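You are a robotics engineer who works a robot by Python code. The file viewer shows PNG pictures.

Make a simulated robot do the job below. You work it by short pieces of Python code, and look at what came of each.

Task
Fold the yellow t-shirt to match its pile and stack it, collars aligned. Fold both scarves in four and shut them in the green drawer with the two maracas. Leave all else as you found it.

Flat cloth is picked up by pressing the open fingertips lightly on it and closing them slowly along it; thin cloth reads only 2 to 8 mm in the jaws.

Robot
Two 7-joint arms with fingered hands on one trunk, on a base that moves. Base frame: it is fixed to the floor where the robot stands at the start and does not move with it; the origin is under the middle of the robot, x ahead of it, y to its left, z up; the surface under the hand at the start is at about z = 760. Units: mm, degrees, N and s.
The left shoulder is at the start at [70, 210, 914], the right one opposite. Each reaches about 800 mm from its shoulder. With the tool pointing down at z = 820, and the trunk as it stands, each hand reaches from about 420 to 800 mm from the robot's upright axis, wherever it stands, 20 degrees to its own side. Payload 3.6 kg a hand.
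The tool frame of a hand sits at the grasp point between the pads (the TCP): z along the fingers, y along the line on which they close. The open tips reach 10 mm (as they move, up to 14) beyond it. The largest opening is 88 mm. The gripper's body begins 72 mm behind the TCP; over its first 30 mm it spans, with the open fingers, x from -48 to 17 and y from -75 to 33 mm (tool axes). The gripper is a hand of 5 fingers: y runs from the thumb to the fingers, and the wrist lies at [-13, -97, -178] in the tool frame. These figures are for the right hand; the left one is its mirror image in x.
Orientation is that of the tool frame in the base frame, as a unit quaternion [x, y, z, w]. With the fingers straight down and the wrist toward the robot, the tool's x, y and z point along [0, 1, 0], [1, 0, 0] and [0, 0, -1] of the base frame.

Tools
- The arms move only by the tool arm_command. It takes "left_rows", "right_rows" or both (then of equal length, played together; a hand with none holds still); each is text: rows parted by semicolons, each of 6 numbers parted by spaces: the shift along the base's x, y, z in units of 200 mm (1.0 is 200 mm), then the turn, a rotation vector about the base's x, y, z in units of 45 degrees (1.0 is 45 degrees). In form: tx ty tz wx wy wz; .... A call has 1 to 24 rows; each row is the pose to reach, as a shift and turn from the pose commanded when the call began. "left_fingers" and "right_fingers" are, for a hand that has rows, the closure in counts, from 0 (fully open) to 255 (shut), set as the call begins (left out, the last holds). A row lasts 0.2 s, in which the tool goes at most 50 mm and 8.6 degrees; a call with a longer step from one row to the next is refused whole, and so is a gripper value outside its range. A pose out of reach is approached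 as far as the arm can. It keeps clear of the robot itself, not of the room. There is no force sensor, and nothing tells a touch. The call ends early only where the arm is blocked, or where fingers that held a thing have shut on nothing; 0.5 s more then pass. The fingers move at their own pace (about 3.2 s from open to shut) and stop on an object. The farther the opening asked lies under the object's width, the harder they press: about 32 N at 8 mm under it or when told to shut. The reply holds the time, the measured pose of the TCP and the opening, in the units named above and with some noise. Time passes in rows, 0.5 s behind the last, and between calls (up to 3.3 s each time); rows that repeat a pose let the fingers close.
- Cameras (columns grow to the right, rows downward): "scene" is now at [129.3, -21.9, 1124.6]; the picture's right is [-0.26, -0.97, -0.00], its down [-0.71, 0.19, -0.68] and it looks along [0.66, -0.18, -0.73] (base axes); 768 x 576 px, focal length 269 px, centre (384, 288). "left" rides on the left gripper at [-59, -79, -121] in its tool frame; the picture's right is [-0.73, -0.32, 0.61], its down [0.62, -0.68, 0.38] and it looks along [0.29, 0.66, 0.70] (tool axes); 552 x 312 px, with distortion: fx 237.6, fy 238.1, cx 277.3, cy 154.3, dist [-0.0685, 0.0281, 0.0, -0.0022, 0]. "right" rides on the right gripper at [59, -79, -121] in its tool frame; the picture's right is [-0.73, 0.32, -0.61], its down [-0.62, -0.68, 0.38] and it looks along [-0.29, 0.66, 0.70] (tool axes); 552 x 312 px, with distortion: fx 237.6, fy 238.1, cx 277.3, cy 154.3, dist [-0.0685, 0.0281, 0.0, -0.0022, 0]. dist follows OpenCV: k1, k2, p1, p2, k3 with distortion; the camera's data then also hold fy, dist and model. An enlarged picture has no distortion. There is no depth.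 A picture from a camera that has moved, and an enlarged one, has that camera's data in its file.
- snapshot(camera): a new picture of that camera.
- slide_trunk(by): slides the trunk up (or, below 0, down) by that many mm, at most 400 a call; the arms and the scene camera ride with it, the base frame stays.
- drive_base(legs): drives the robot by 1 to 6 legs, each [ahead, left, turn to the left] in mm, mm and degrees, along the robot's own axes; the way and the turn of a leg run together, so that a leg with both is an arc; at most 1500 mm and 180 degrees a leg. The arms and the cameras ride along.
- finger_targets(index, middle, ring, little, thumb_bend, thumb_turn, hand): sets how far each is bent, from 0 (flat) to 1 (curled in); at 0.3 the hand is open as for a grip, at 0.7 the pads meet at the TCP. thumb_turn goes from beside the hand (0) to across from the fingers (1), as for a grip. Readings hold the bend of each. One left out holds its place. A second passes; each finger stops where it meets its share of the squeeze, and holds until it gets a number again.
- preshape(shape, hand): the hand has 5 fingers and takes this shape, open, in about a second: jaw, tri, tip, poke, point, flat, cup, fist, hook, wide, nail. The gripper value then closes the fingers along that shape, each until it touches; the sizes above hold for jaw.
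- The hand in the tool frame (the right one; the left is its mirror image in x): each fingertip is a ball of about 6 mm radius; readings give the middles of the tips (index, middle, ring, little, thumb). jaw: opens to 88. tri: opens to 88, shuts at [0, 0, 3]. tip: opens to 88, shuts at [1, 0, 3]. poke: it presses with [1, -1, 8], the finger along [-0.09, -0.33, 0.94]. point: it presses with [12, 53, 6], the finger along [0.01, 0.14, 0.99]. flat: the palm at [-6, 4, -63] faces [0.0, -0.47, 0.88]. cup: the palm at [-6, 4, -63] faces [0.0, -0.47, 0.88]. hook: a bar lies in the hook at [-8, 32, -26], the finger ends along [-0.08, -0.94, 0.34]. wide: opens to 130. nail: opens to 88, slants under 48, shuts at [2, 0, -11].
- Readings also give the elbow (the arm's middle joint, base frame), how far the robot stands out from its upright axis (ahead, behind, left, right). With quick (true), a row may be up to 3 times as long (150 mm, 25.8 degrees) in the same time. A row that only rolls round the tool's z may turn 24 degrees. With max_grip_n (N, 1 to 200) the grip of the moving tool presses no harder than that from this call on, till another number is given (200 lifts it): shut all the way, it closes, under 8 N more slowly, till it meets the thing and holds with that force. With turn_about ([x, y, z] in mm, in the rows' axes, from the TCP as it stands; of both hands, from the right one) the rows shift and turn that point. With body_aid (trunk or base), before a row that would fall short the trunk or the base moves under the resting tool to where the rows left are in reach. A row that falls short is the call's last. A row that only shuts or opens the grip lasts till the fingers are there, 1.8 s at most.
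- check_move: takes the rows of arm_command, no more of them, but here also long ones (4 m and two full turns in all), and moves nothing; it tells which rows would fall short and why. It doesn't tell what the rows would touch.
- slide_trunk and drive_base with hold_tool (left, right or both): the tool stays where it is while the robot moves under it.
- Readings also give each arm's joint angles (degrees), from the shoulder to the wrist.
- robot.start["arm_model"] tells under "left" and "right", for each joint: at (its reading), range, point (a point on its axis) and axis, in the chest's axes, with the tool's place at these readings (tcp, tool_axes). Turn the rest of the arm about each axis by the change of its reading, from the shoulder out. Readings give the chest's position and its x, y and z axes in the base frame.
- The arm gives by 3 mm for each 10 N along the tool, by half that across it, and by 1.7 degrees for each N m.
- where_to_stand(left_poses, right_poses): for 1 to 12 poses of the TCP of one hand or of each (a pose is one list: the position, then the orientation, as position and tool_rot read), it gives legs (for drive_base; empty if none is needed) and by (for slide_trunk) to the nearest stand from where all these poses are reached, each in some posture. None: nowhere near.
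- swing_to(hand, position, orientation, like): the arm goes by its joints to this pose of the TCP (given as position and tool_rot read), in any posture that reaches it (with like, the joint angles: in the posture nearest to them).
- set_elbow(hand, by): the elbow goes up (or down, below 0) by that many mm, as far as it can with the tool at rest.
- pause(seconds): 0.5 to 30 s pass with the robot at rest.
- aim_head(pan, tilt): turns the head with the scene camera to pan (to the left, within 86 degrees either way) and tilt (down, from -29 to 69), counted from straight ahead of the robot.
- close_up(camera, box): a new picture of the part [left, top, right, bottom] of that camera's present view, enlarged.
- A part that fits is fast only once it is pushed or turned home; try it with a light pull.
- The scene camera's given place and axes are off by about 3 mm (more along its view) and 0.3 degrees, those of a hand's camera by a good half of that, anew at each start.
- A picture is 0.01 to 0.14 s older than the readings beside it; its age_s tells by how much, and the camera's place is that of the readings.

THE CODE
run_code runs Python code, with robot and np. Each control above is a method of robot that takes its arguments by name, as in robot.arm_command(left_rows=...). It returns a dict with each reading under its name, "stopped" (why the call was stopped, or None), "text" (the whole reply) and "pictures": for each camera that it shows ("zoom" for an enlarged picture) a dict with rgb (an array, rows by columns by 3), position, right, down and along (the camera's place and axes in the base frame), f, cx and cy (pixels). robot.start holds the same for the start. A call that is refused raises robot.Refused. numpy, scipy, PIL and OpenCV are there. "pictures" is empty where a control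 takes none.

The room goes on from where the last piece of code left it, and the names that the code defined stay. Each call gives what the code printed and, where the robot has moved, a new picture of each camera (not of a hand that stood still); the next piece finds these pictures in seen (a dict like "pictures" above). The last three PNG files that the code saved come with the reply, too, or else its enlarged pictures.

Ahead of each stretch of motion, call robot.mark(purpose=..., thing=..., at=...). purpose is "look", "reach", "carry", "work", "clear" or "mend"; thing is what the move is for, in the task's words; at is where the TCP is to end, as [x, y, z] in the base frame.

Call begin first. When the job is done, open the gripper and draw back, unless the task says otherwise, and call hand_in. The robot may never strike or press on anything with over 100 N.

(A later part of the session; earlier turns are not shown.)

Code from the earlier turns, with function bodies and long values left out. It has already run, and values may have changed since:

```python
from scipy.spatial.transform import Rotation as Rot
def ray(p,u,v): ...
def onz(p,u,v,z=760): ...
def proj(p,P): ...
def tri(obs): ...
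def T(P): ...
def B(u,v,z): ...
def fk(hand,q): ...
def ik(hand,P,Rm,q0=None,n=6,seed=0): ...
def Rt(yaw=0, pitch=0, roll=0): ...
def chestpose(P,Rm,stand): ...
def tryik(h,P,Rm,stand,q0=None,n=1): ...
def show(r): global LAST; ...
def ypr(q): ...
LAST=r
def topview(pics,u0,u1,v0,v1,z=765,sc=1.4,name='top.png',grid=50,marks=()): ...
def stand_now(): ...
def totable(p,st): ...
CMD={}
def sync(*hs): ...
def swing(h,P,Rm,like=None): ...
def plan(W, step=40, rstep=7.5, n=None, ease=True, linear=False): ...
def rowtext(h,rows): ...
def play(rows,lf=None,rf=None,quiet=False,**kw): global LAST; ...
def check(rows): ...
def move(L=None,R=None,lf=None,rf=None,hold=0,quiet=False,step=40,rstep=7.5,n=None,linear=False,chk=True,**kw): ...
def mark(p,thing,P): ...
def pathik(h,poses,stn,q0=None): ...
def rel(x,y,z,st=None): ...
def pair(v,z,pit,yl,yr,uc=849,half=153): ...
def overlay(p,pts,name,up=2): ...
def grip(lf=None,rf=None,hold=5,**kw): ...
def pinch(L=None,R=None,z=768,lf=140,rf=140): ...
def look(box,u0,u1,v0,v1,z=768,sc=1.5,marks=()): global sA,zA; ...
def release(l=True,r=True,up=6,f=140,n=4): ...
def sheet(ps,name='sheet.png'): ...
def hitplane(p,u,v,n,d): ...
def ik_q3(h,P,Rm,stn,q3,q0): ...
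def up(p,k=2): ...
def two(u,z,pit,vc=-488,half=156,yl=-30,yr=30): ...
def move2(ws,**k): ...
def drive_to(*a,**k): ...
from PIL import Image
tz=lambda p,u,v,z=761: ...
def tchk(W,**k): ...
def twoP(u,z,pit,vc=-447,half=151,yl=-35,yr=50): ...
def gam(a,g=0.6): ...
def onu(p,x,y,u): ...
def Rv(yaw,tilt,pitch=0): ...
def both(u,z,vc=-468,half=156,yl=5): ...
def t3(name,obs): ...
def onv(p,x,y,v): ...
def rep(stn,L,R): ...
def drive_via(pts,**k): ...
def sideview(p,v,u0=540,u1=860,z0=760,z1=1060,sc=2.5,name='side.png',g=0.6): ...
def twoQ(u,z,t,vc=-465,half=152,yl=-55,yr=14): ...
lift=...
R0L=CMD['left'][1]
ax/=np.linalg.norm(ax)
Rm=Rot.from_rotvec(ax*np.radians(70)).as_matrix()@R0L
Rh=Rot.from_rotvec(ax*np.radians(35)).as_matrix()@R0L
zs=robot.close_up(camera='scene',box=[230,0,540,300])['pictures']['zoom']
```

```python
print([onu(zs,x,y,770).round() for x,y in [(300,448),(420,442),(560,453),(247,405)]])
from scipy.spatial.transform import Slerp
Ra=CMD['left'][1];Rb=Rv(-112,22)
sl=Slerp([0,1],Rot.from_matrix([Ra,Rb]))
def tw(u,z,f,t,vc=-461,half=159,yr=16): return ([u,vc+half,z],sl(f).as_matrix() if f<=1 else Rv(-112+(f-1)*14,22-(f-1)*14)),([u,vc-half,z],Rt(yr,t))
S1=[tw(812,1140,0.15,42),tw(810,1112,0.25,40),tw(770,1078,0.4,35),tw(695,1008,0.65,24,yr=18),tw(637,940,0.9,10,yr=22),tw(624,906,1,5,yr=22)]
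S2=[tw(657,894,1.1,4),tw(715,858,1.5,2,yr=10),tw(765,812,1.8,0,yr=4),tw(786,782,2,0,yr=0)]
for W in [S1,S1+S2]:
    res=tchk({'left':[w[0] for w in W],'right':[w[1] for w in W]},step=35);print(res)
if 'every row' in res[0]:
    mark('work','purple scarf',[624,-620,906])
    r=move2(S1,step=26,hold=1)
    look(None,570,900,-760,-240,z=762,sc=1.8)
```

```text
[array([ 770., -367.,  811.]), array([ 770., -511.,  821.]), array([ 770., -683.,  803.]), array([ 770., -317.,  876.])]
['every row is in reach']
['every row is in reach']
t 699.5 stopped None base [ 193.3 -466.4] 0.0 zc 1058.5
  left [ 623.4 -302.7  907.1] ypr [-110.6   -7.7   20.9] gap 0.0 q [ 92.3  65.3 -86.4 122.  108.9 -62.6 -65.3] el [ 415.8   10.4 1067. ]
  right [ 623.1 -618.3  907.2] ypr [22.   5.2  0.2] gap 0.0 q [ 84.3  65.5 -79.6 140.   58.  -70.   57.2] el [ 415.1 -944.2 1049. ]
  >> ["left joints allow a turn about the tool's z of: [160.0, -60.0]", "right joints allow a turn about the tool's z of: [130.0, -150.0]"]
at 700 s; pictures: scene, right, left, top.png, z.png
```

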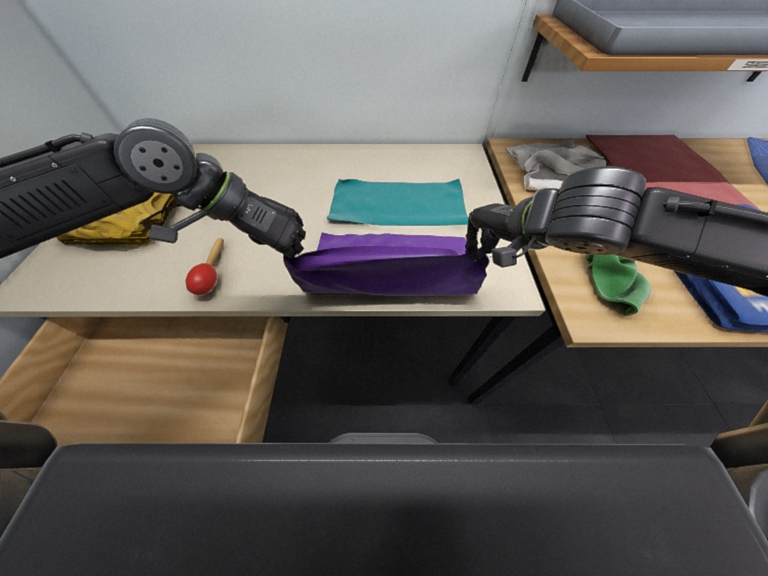

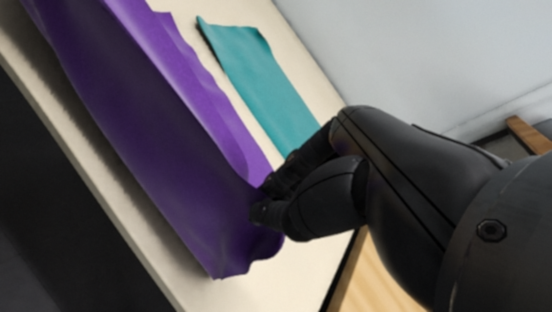

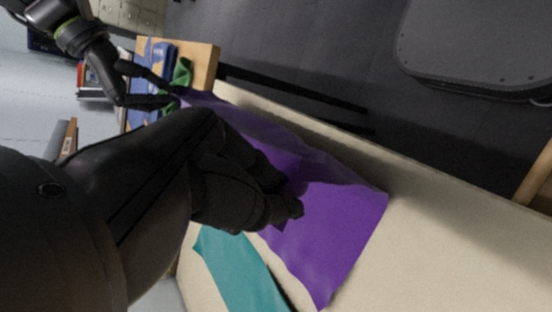

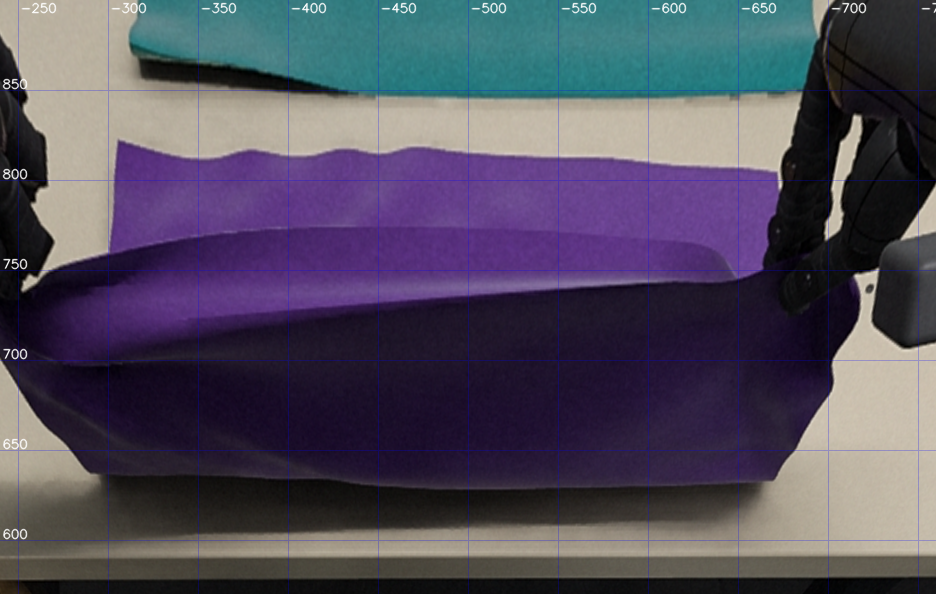

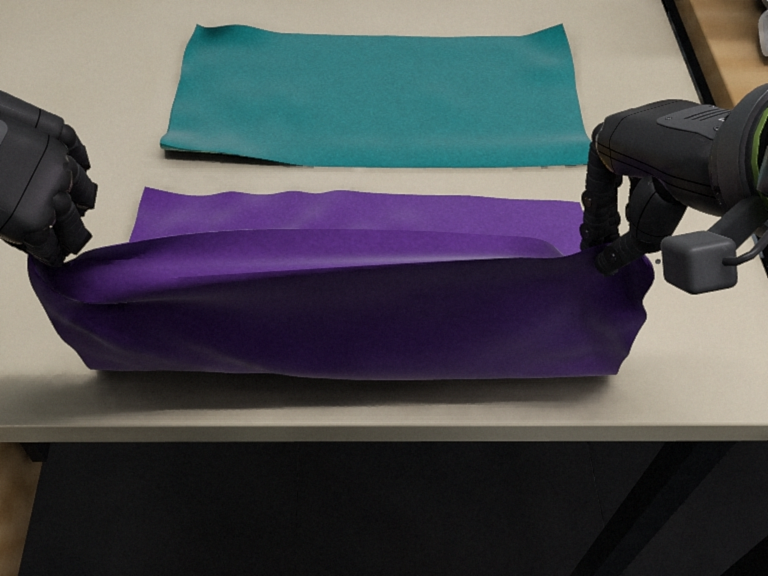

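```python
mark('work','purple scarf',[775,-641,781])
WL=[([660,-308,896],Rv(-111,20)),([722,-316,862],Rv(-107,15)),([774,-322,814],Rv(-103,11)),([795,-324,783],Rv(-100,9))]
WR=[([655,-624,892],Rt(18,4)),([710,-632,856],Rt(10,2)),([757,-639,810],Rt(2,0)),([775,-641,781],Rt(-3,0))]
res=tchk({'left':WL,'right':WR},step=25);print(res)
if 'every row' in res[0]:
    r=move(L=WL,R=WR,step=22,hold=1)
    look(None,570,900,-760,-240,z=765,sc=1.8)
```

```text
['every row is in reach']
t 702.3 stopped None base [ 193.3 -466.4] 0.0 zc 1062.6
  left [ 793.4 -325.1  784.5] ypr [-100.    -1.4    8.7] gap 0.0 q [ 77.6  33.3 -85.9  63.4 115.5 -65.6 -82.5] el [ 527.7 -111.5 1006. ]
  right [ 774.2 -640.3  782. ] ypr [-3.  -0.1 -0.2] gap 0.0 q [ 73.6  44.9 -86.4 101.   42.8 -67.6  68. ] el [ 491.  -872.8  997. ]
  >> ["left joints allow a turn about the tool's z of: [20.0, -40.0]", "right joints allow a turn about the tool's z of: [90.0, -110.0]"]
at 702 s; pictures: scene, right, left, top.png, z.png
```

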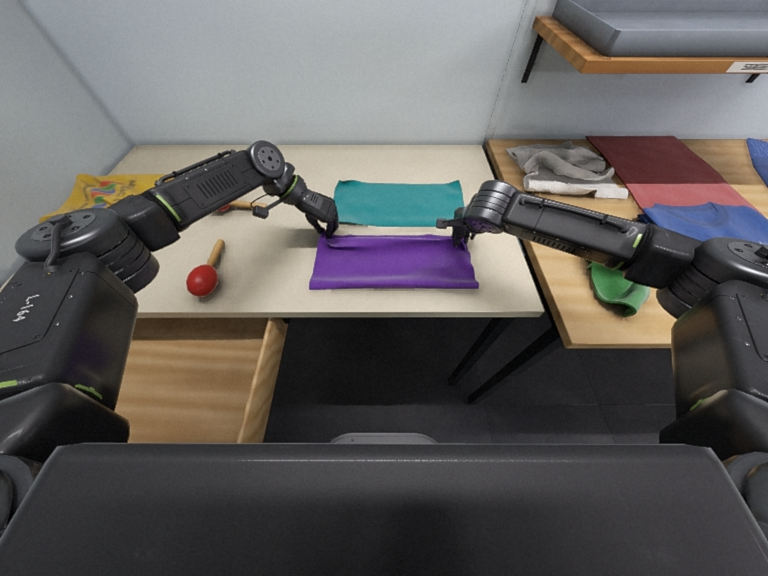

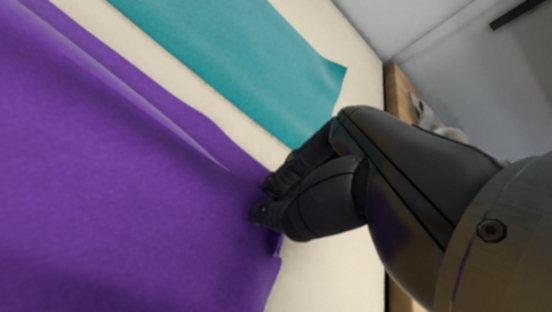

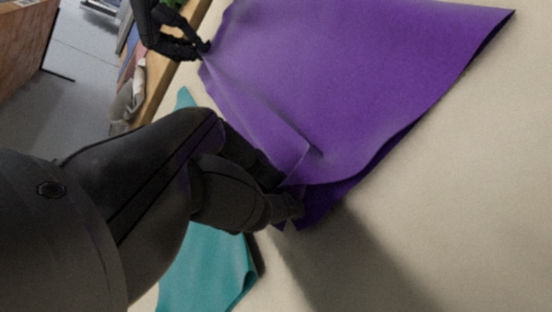

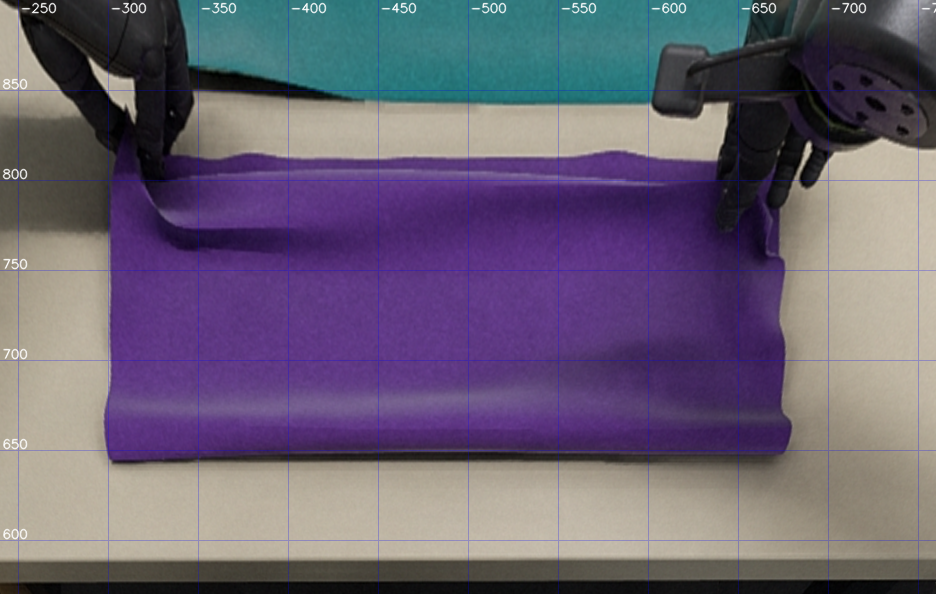

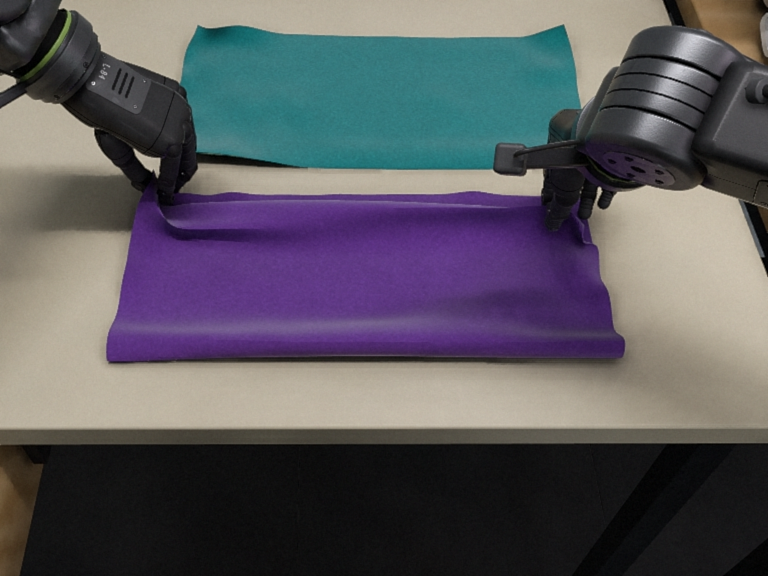

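```python
mark('clear','purple scarf',[660,-420,880])
r=move(L=[([797,-324,781],None),([799,-324,788],None)],R=[([778,-641,779],None),([780,-641,787],None)],lf=160,rf=160,n=6,quiet=True)
r=move(L=[([800,-320,820],None),([740,-270,885],Rt(-88,4))],R=[([780,-642,820],None),([770,-660,885],Rt(40,6))],step=30)
look(None,570,900,-760,-240,z=765,sc=1.8)
zr=robot.close_up(camera='right',box=[0,0,300,260])['pictures']['zoom']
Image.fromarray(gam(zr['rgb'],0.7)).resize((1104,624),Image.LANCZOS).save('zr.png')
```

```text
t 705.9 stopped None base [ 193.3 -466.4] 0.0 zc 1058.9
  left [ 739.  -269.9  885.9] ypr [-87.9   4.    0.3] gap 33.0 q [ 87.9  50.6 -86.9  81.4 124.2 -69.9 -63.6] el [ 477.4  -37.1 1053. ]
  right [ 770.  -659.9  886.2] ypr [40.1  6.3 -0.1] gap 32.5 q [ 82.8  57.2 -81.3  99.9  84.4 -49.8   3. ] el [ 451.7 -918.7 1039. ]
  >> ["left joints allow a turn about the tool's z of: [20.0, -180.0]", "right joints allow a turn about the tool's z of: [130.0, -70.0]"]
at 706 s; pictures: scene, right, left, top.png, z.png, zr.png
```

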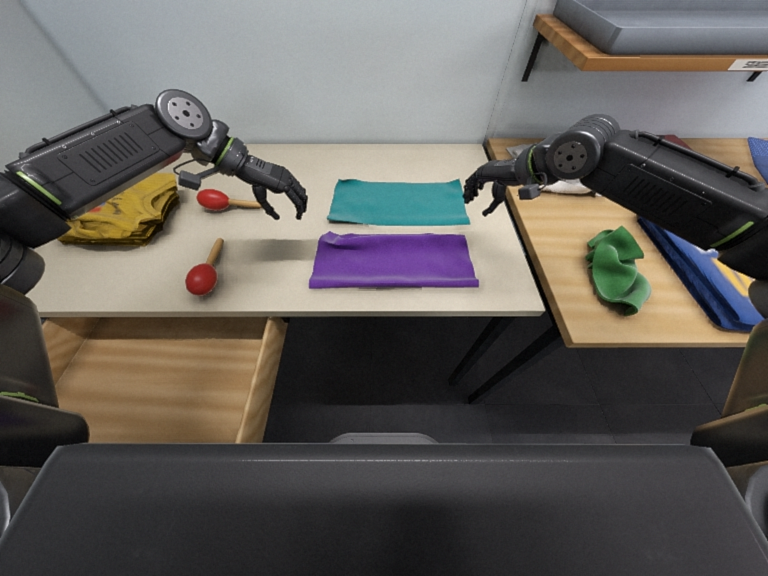

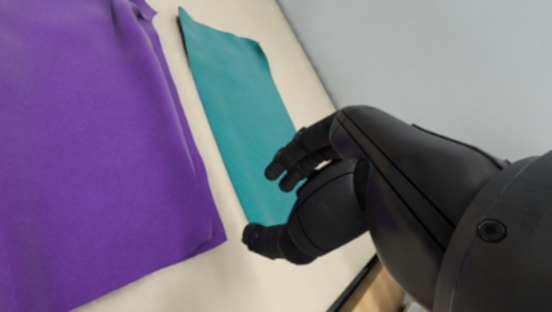

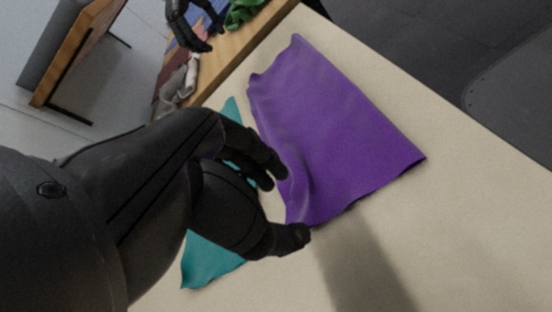

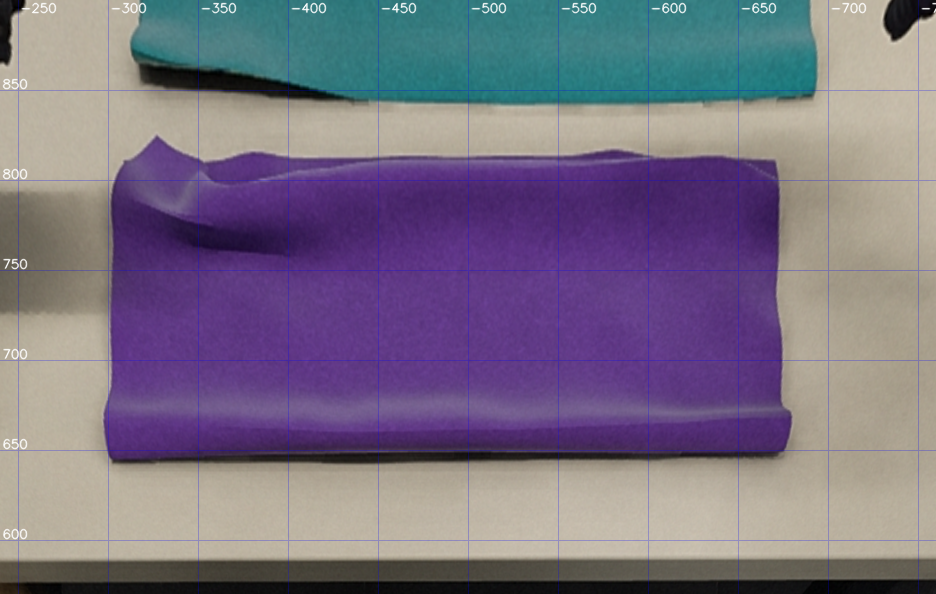

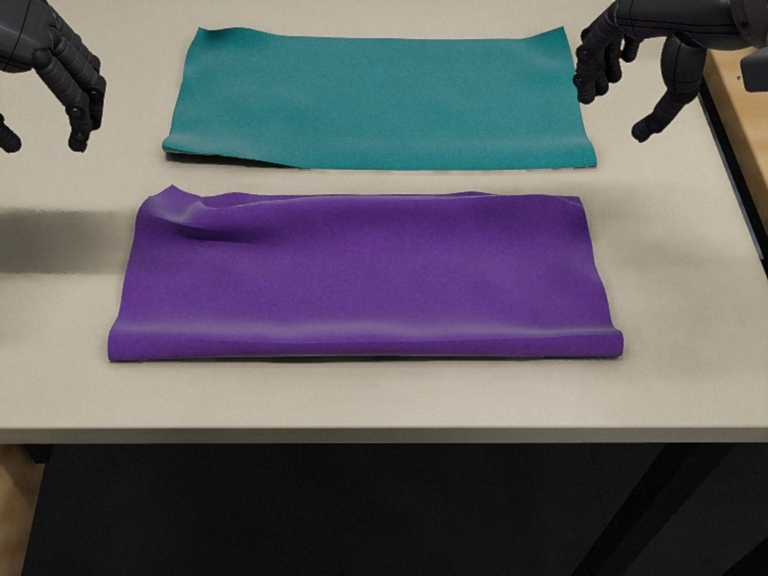

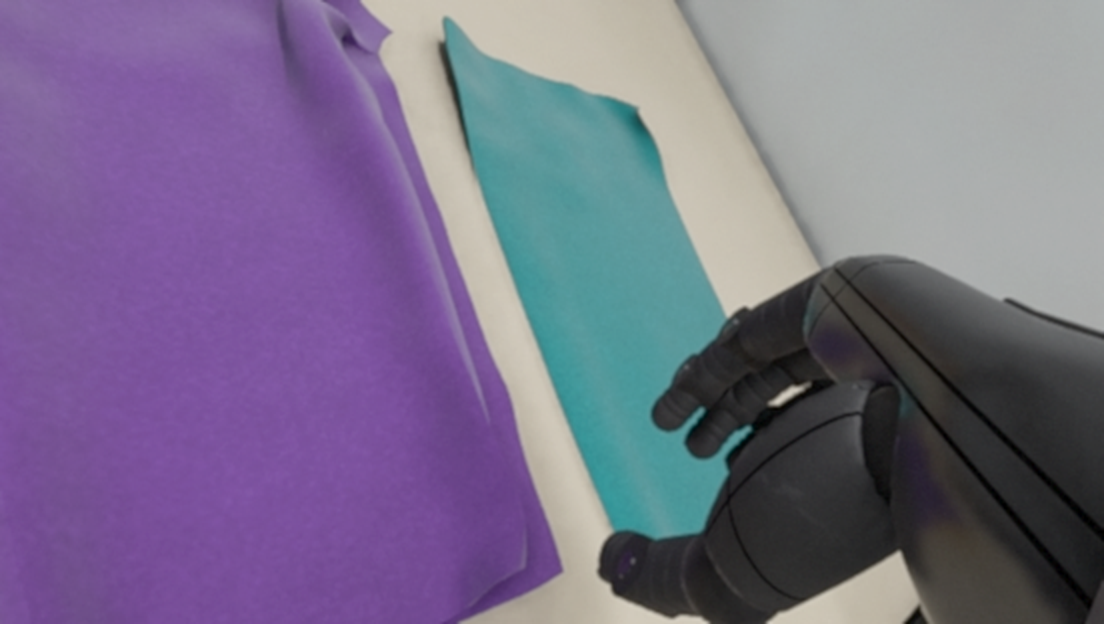

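```python
zr=robot.close_up(camera='right',box=[150,150,260,275])['pictures']['zoom']
Image.fromarray(gam(zr['rgb'],0.55)).resize((1104,624),Image.LANCZOS).save('zr.png')
zr2=robot.close_up(camera='right',box=[95,0,205,110])['pictures']['zoom']
Image.fromarray(gam(zr2['rgb'],0.55)).resize((1104,624),Image.LANCZOS).save('zr2.png')
zl=robot.close_up(camera='left',box=[230,20,440,240])['pictures']['zoom']
Image.fromarray(gam(zl['rgb'],0.5)).resize((1104,624),Image.LANCZOS).save('zl.png')
```

```text
at 706 s; pictures: zr.png, zr2.png, zl.png
```

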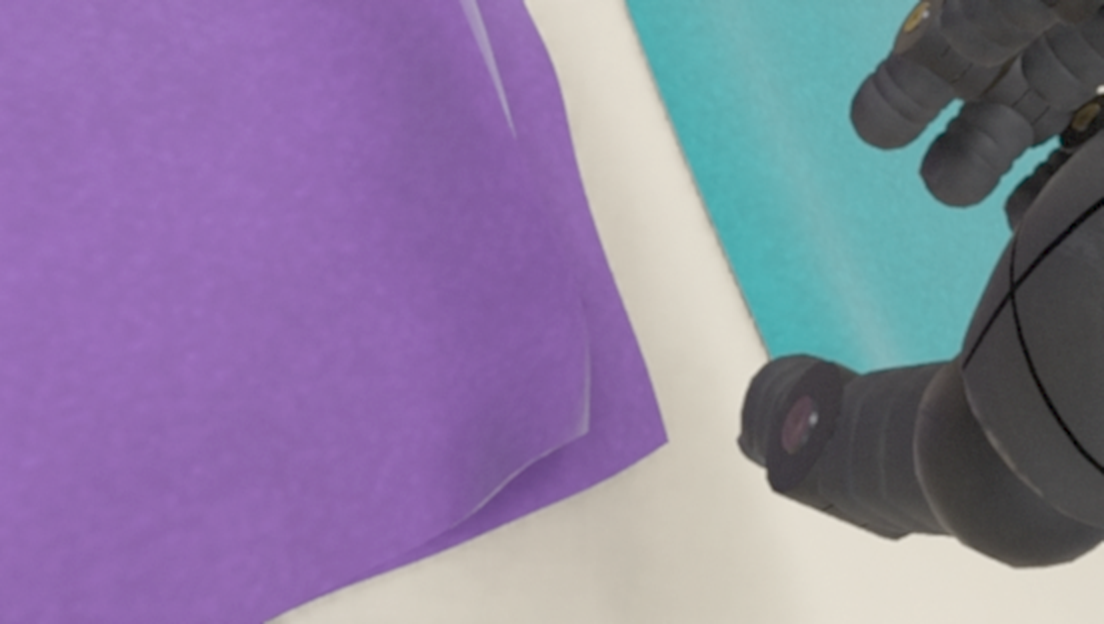

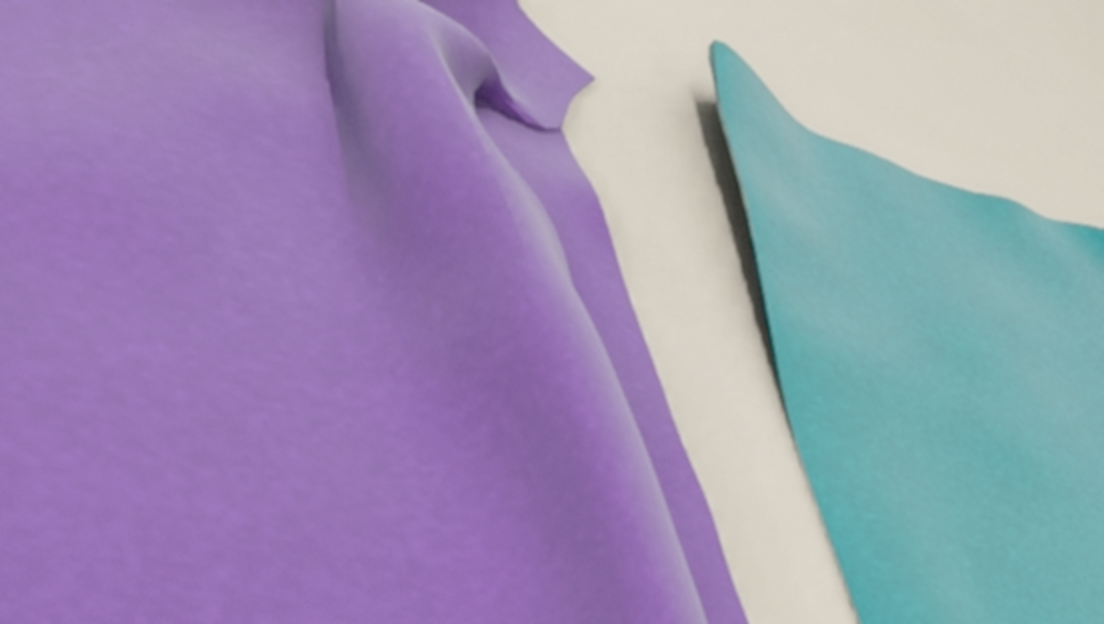

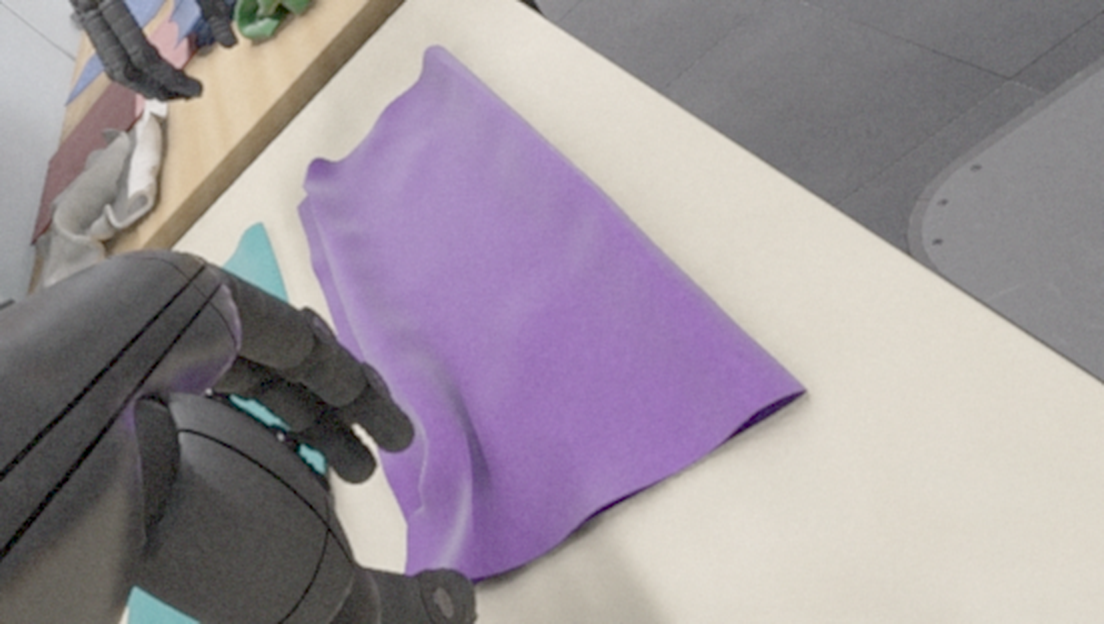

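```python
RLn=Rv(-90,3)@np.eye(3); RLn=Rv(-90,4,0.8); RRf=Rv(92,-6,0.8)
WL=[([690,-420,850],Rv(-90,4,2)),([662,-487,805],RLn),([662,-487,767.5],None)]
WR=[([765,-580,860],Rv(70,-3,3)),([757,-490,805],RRf),([757,-487,767.5],None)]
res=tchk({'left':WL+[([662,-487,1000],None)],'right':WR+[([757,-487,1000],Rv(88,-3,4))]},step=25);print(res)
if 'every row' in res[0]:
    mark('reach','purple scarf',[662,-487,767.5])
    r=move(L=WL,R=WR,lf=80,rf=80,step=26,quiet=True)
    print(r['left_position'][2],r['right_position'][2],r['left_fingertips'],r['right_fingertips'])
    r=grip(255,255,hold=3,max_grip_n=15)
    print(r['left_fingertips'],r['right_fingertips'])
    mark('work','purple scarf',[662,-487,805])
    r=move(L=[([662,-487,805],None)],R=[([757,-487,805],None)],step=14)
    print(r['left_fingertips'],r['right_fingertips'])
    look(None,570,900,-720,-260,z=765,sc=1.8)
    zr=robot.snapshot(camera='right')['pictures']['right']
    Image.fromarray(gam(zr['rgb'],0.7)).resize((1104,624),Image.LANCZOS).save('zr.png')
```

```text
['every row is in reach']
770.9 770.7 [[-5.0, 35.6, 2.3], [9.4, 35.7, 3.2], [23.5, 37.1, 0.0], [36.2, 36.4, -10.8], [0.7, -37.1, 3.2]] [[5.0, 35.9, 4.2], [-8.9, 35.6, 2.7], [-22.8, 36.4, 0.0], [-36.0, 38.3, -11.1], [0.5, -36.7, 1.7]]
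t 713.4 stopped None base [ 193.3 -466.4] 0.0 zc 1058.6
  left [ 662.1 -487.1  771.3] ypr [-89.9   1.    4.5] gap 0.0 q [  83.2   29.6 -101.1   99.1   94.2  -39.9  -27.3] el [ 539.7 -129.  1020. ]
  right [ 755.7 -486.4  770.4] ypr [92.1  1.3  5.9] gap 0.0 q [ 72.7  19.6 -79.6  60.7 109.1 -67.9 -58.4] el [ 548.5 -752.5  975. ]
  >> ["left joints allow a turn about the tool's z of: [90.0, -190.0]", "right joints allow a turn about the tool's z of: [70.0, -20.0]"]
[[-5.5, 1.3, 2.3], [5.7, 0.3, 3.9], [22.9, -1.1, 1.4], [36.1, 35.1, -10.3], [-0.7, -11.5, 2.7]] [[4.0, 2.0, 3.7], [-9.1, -1.4, 1.8], [-23.2, -2.0, 0.0], [-35.1, 0.5, -9.7], [3.8, -10.3, 1.2]]
t 714.7 stopped None base [ 193.3 -466.4] 0.0 zc 1058.6
  left [ 661.4 -486.7  805.7] ypr [-89.9   1.    4.2] gap 0.0 q [ 86.2  30.6 -98.6 101.4  96.1 -43.4 -25.6] el [ 538.4 -124.2 1036. ]
  right [ 755.7 -486.4  805.9] ypr [92.   1.3  6. ] gap 0.0 q [ 75.5  20.9 -78.2  63.9 109.1 -70.3 -54.5] el [ 551.3 -759.   990. ]
  >> ["left joints allow a turn about the tool's z of: [90.0, -180.0]", "right joints allow a turn about the tool's z of: [70.0, -20.0]"]
[[-6.0, 0.5, 2.3], [5.7, 0.3, 3.9], [22.9, -1.1, 1.4], [36.1, 35.1, -10.3], [-0.7, -11.5, 2.7]] [[4.0, 2.0, 3.7], [-9.1, -1.4, 1.8], [-22.5, -2.0, 1.2], [-35.1, 0.5, -9.7], [5.2, -11.6, 2.0]]
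at 715 s; pictures: scene, right, left, top.png, z.png, zr.png
```

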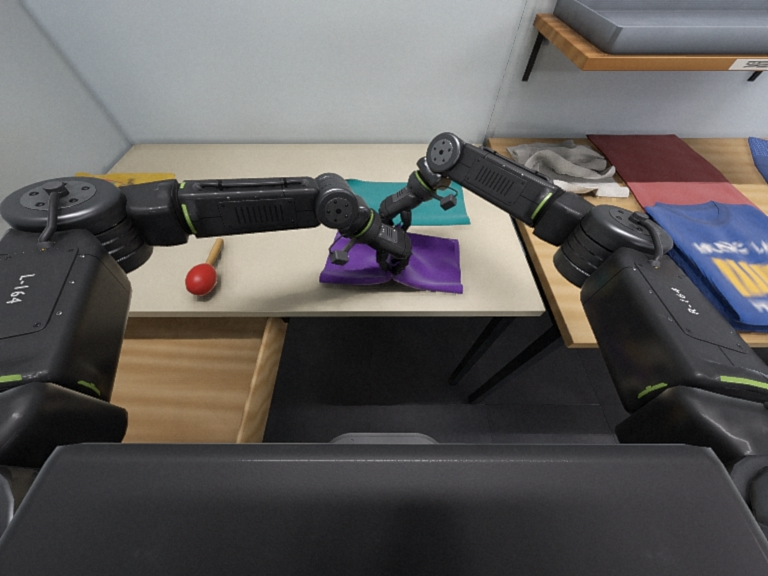

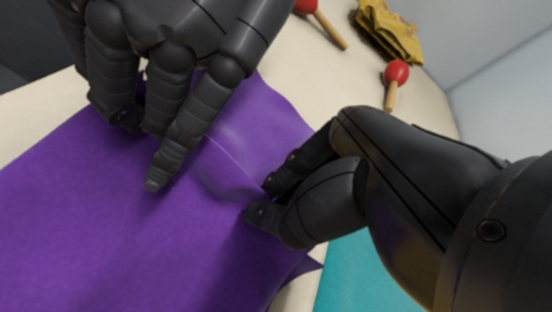

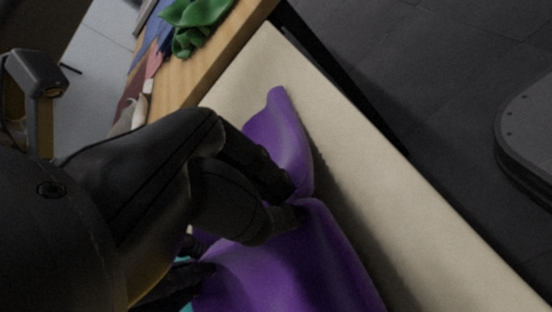

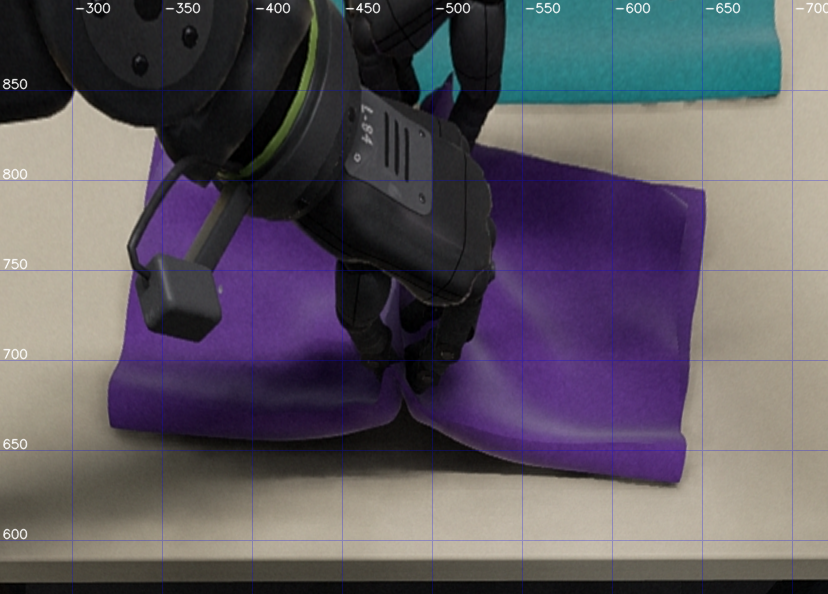

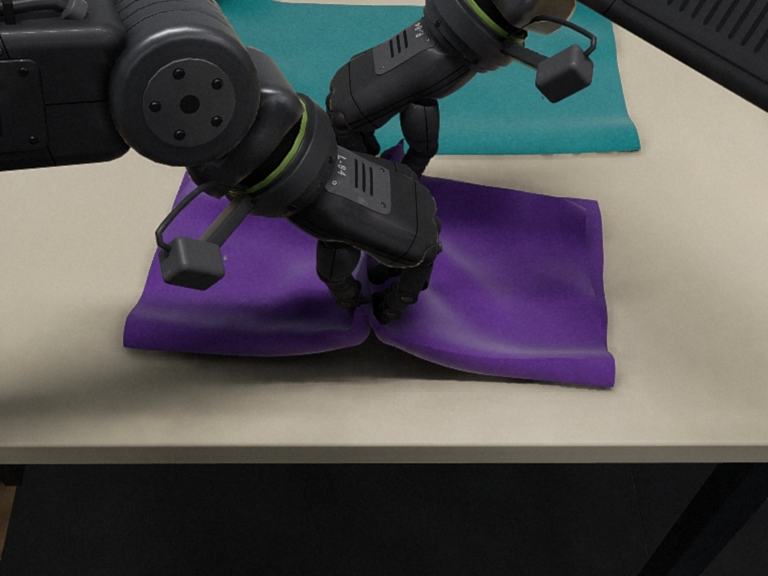

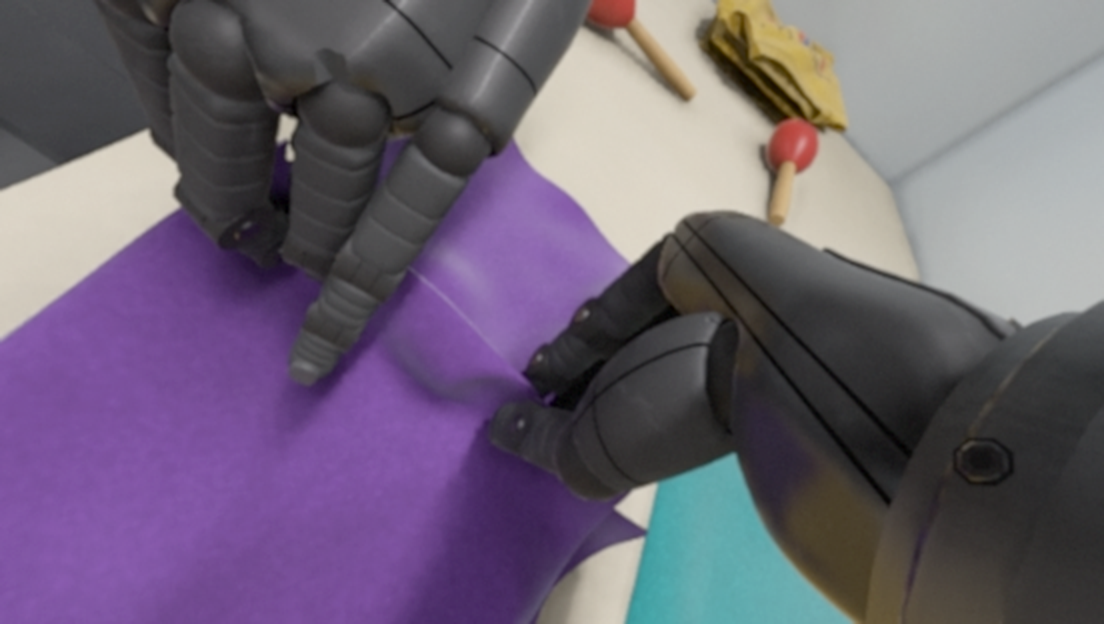

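```python
r=robot.snapshot(camera='scene')
p=r['pictures']['scene']
Image.fromarray(p['rgb']).save('s.png')
for h in ['left','right']:
    r=robot.snapshot(camera=h)
    Image.fromarray(r['pictures'][h]['rgb']).resize((1104,624)).save(h+'.png')
print(r['text'])
```

```text
taken
at 715 s; pictures: s.png, left.png, right.png
```

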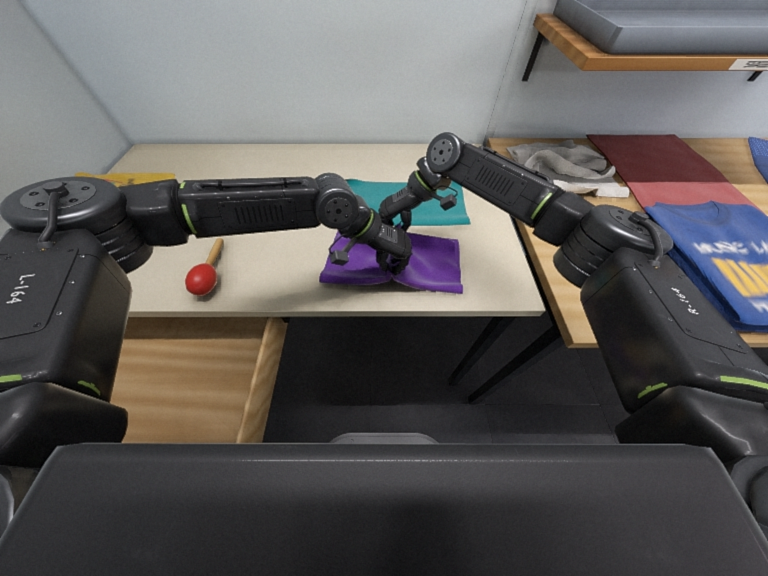

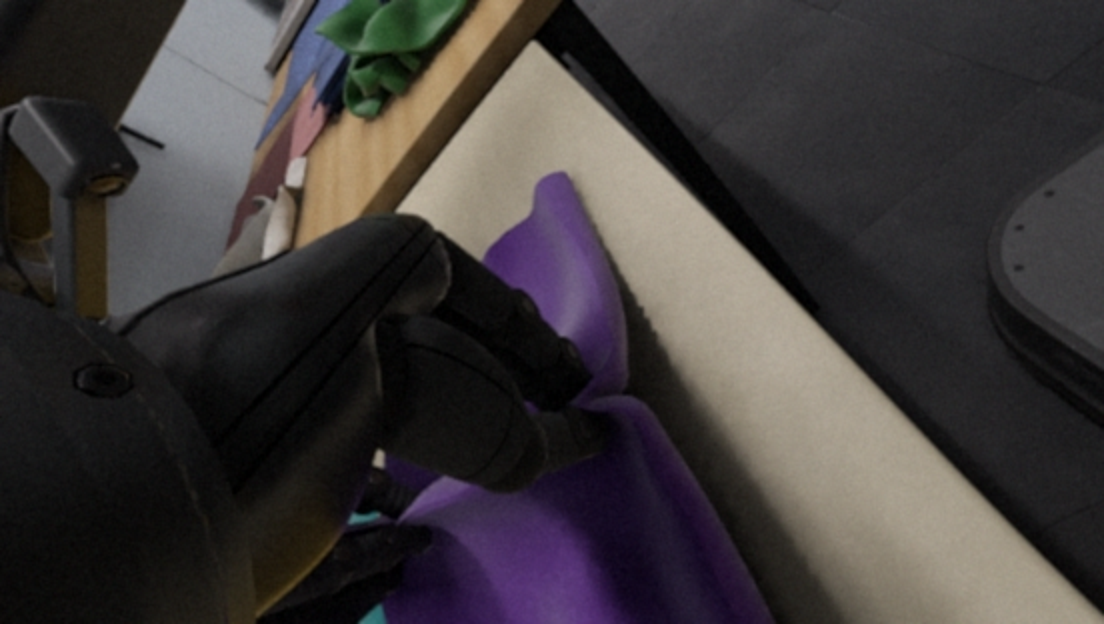

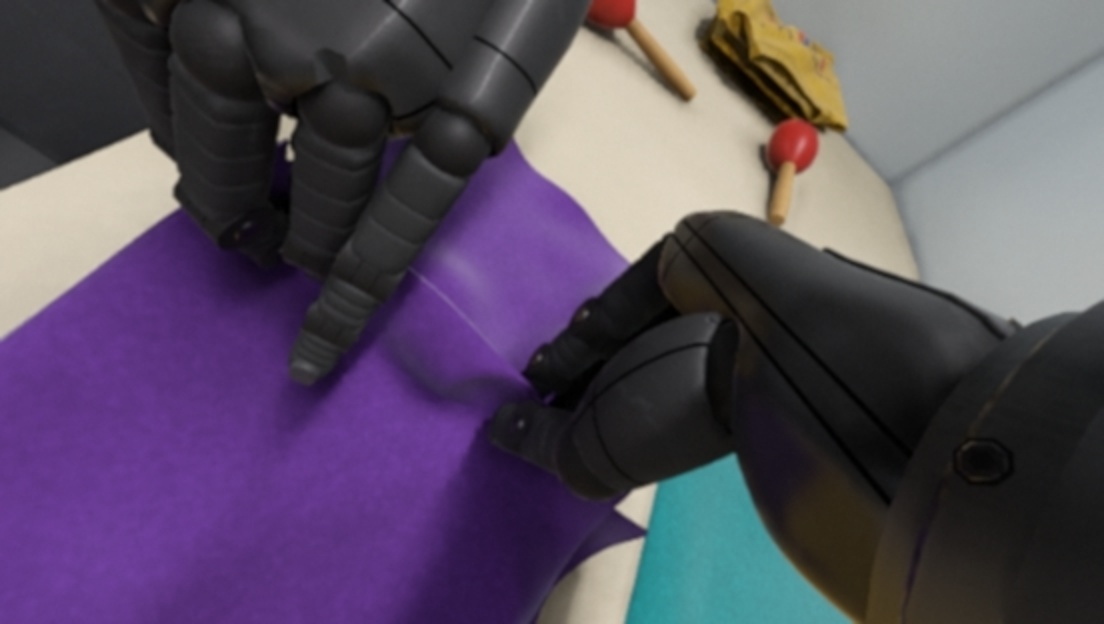

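```python
z=robot.close_up(camera='scene',box=[305,200,485,320])['pictures']['zoom'];zs=z
Image.fromarray(gam(z['rgb'],0.7)).save('z.png')
zr=robot.close_up(camera='right',box=[200,150,380,312])['pictures']['zoom']
Image.fromarray(gam(zr['rgb'],0.6)).save('zr.png')
zl=robot.close_up(camera='left',box=[150,160,340,312])['pictures']['zoom']
Image.fromarray(gam(zl['rgb'],0.6)).save('zl.png')
print(z['rgb'].shape,zr['rgb'].shape,zl['rgb'].shape)
print(LAST['text'])
```

```text
(576, 768, 3) (315, 552, 3) (315, 552, 3)
time_s: 714.7
left_position: [510.7, -643.1, 805.7]
left_tool_rot: [0.991, -0.131, 0.035, 0.013]
left_finger_gap: 0.0
left_shape: jaw
left_bend: [0.71, 0.71, 0.72, 0.45, 0.66, 1.0]
left_fingertips: [[-6.0, 0.5, 2.3], [5.7, 0.3, 3.9], [22.9, -1.1, 1.4], [36.1, 35.1, -10.3], [-0.7, -11.5, 2.7]]
left_joint angles: [86.2, 30.6, -98.6, 101.4, 96.1, -43.4, -25.6]
left_elbow: [487.0, -261.0, 1036.0]
right_position: [601.7, -667.5, 805.9]
right_tool_rot: [0.114, 0.992, 0.017, -0.051]
right_finger_gap: 0.0
right_shape: jaw
right_bend: [0.7, 0.72, 0.72, 0.72, 0.65, 0.99]
right_fingertips: [[4.0, 2.0, 3.7], [-9.1, -1.4, 1.8], [-22.5, -2.0, 1.2], [-35.1, 0.5, -9.7], [5.2, -11.6, 2.0]]
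right_joint angles: [75.5, 20.9, -78.2, 63.9, 109.1, -70.3, -54.5]
right_elbow: [333.0, -877.0, 990.0]
left joints allow a turn about the tool's z of: [90.0, -180.0]
right joints allow a turn about the tool's z of: [70.0, -20.0]
trunk travel left (down, up): [-595.0, 345.0]
robot x, y, heading: [64.2, -500.8, -15.2]
stands out: [650.0, 270.0, 410.0, 370.0]
chest position: [66.2, -501.4, 1058.6]
chest axes: [[0.9655, -0.2605, -0.0035], [0.2605, 0.9655, -0.0001], [0.0034, -0.0009, 1.0]]
head pan, tilt: [0.0, 55.9]
at 715 s; pictures: z.png, zr.png, zl.png
```

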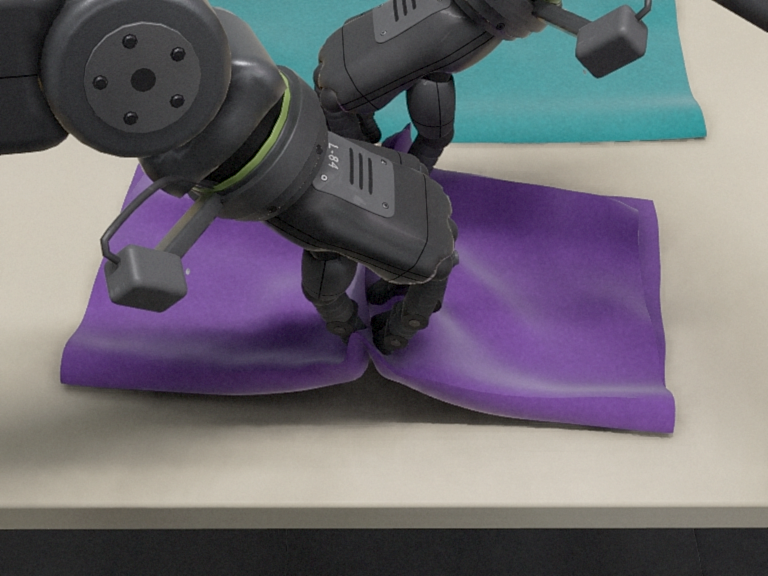

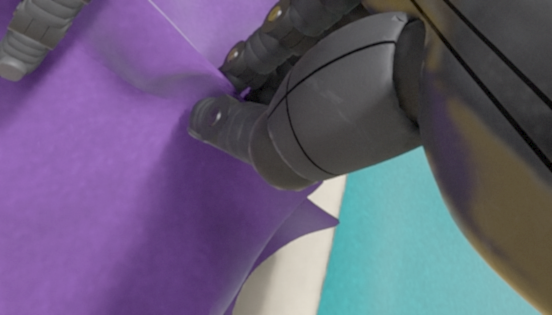

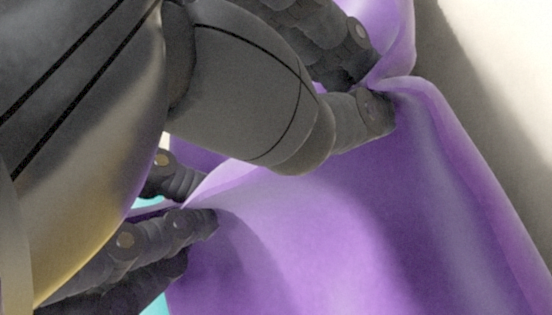

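```python
t3('spike',[(zs,408,123),(zr,340,222)])
t3('top edge',[(zs,405,150),(zr,322,183)])
for x,y in [(655,200),(638,208),(675,395),(672,432),(62,382),(140,168)]:
    print(x,y,tz(zs,x,y,765))
```

```text
spike [ 807.4 -506.   811.3] [1.1 1.1]
top edge [ 791.1 -502.1  812.4] [3.5 3.5]
655 200 [ 794.7 -652.7  765. ]
638 208 [ 788.3 -641.8  765. ]
675 395 [ 655.7 -641.8  765. ]
672 432 [ 632.8 -636.6  765. ]
62 382 [ 663.6 -321.8  765. ]
140 168 [ 820.7 -347.5  765. ]
at 715 s; pictures: none, as the robot has not moved
```

```python
mark('work','purple scarf',[710,-487,855])
r=move(L=[((662,-487,855),None)],R=[((757,-487,855),None)],step=14)
zs=robot.close_up(camera='scene',box=[305,180,485,315])['pictures']['zoom']
Image.fromarray(gam(zs['rgb'],0.7)).save('z.png')
zr=robot.close_up(camera='right',box=[150,130,400,312])['pictures']['zoom']
Image.fromarray(gam(zr['rgb'],0.6)).save('zr.png')
zl=robot.close_up(camera='left',box=[150,130,400,312])['pictures']['zoom']
Image.fromarray(gam(zl['rgb'],0.6)).save('zl.png')
```

```text
t 716.4 stopped None base [ 193.3 -466.4] 0.0 zc 1057.3
  left [ 661.2 -486.7  855.7] ypr [-89.9   1.    4.2] gap 0.0 q [ 91.6  31.3 -96.2 103.2 100.6 -47.5 -24.2] el [ 538.6 -121.  1062. ]
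  right [ 756.  -486.3  855.4] ypr [92.   1.3  6. ] gap 0.0 q [ 83.4  22.2 -83.1  66.  115.9 -70.8 -52.1] el [ 556. -765. 1027.]
  >> ["left joints allow a turn about the tool's z of: [80.0, -170.0]", "right joints allow a turn about the tool's z of: [70.0, -20.0]"]
at 716 s; pictures: scene, right, left, z.png, zr.png, zl.png
```

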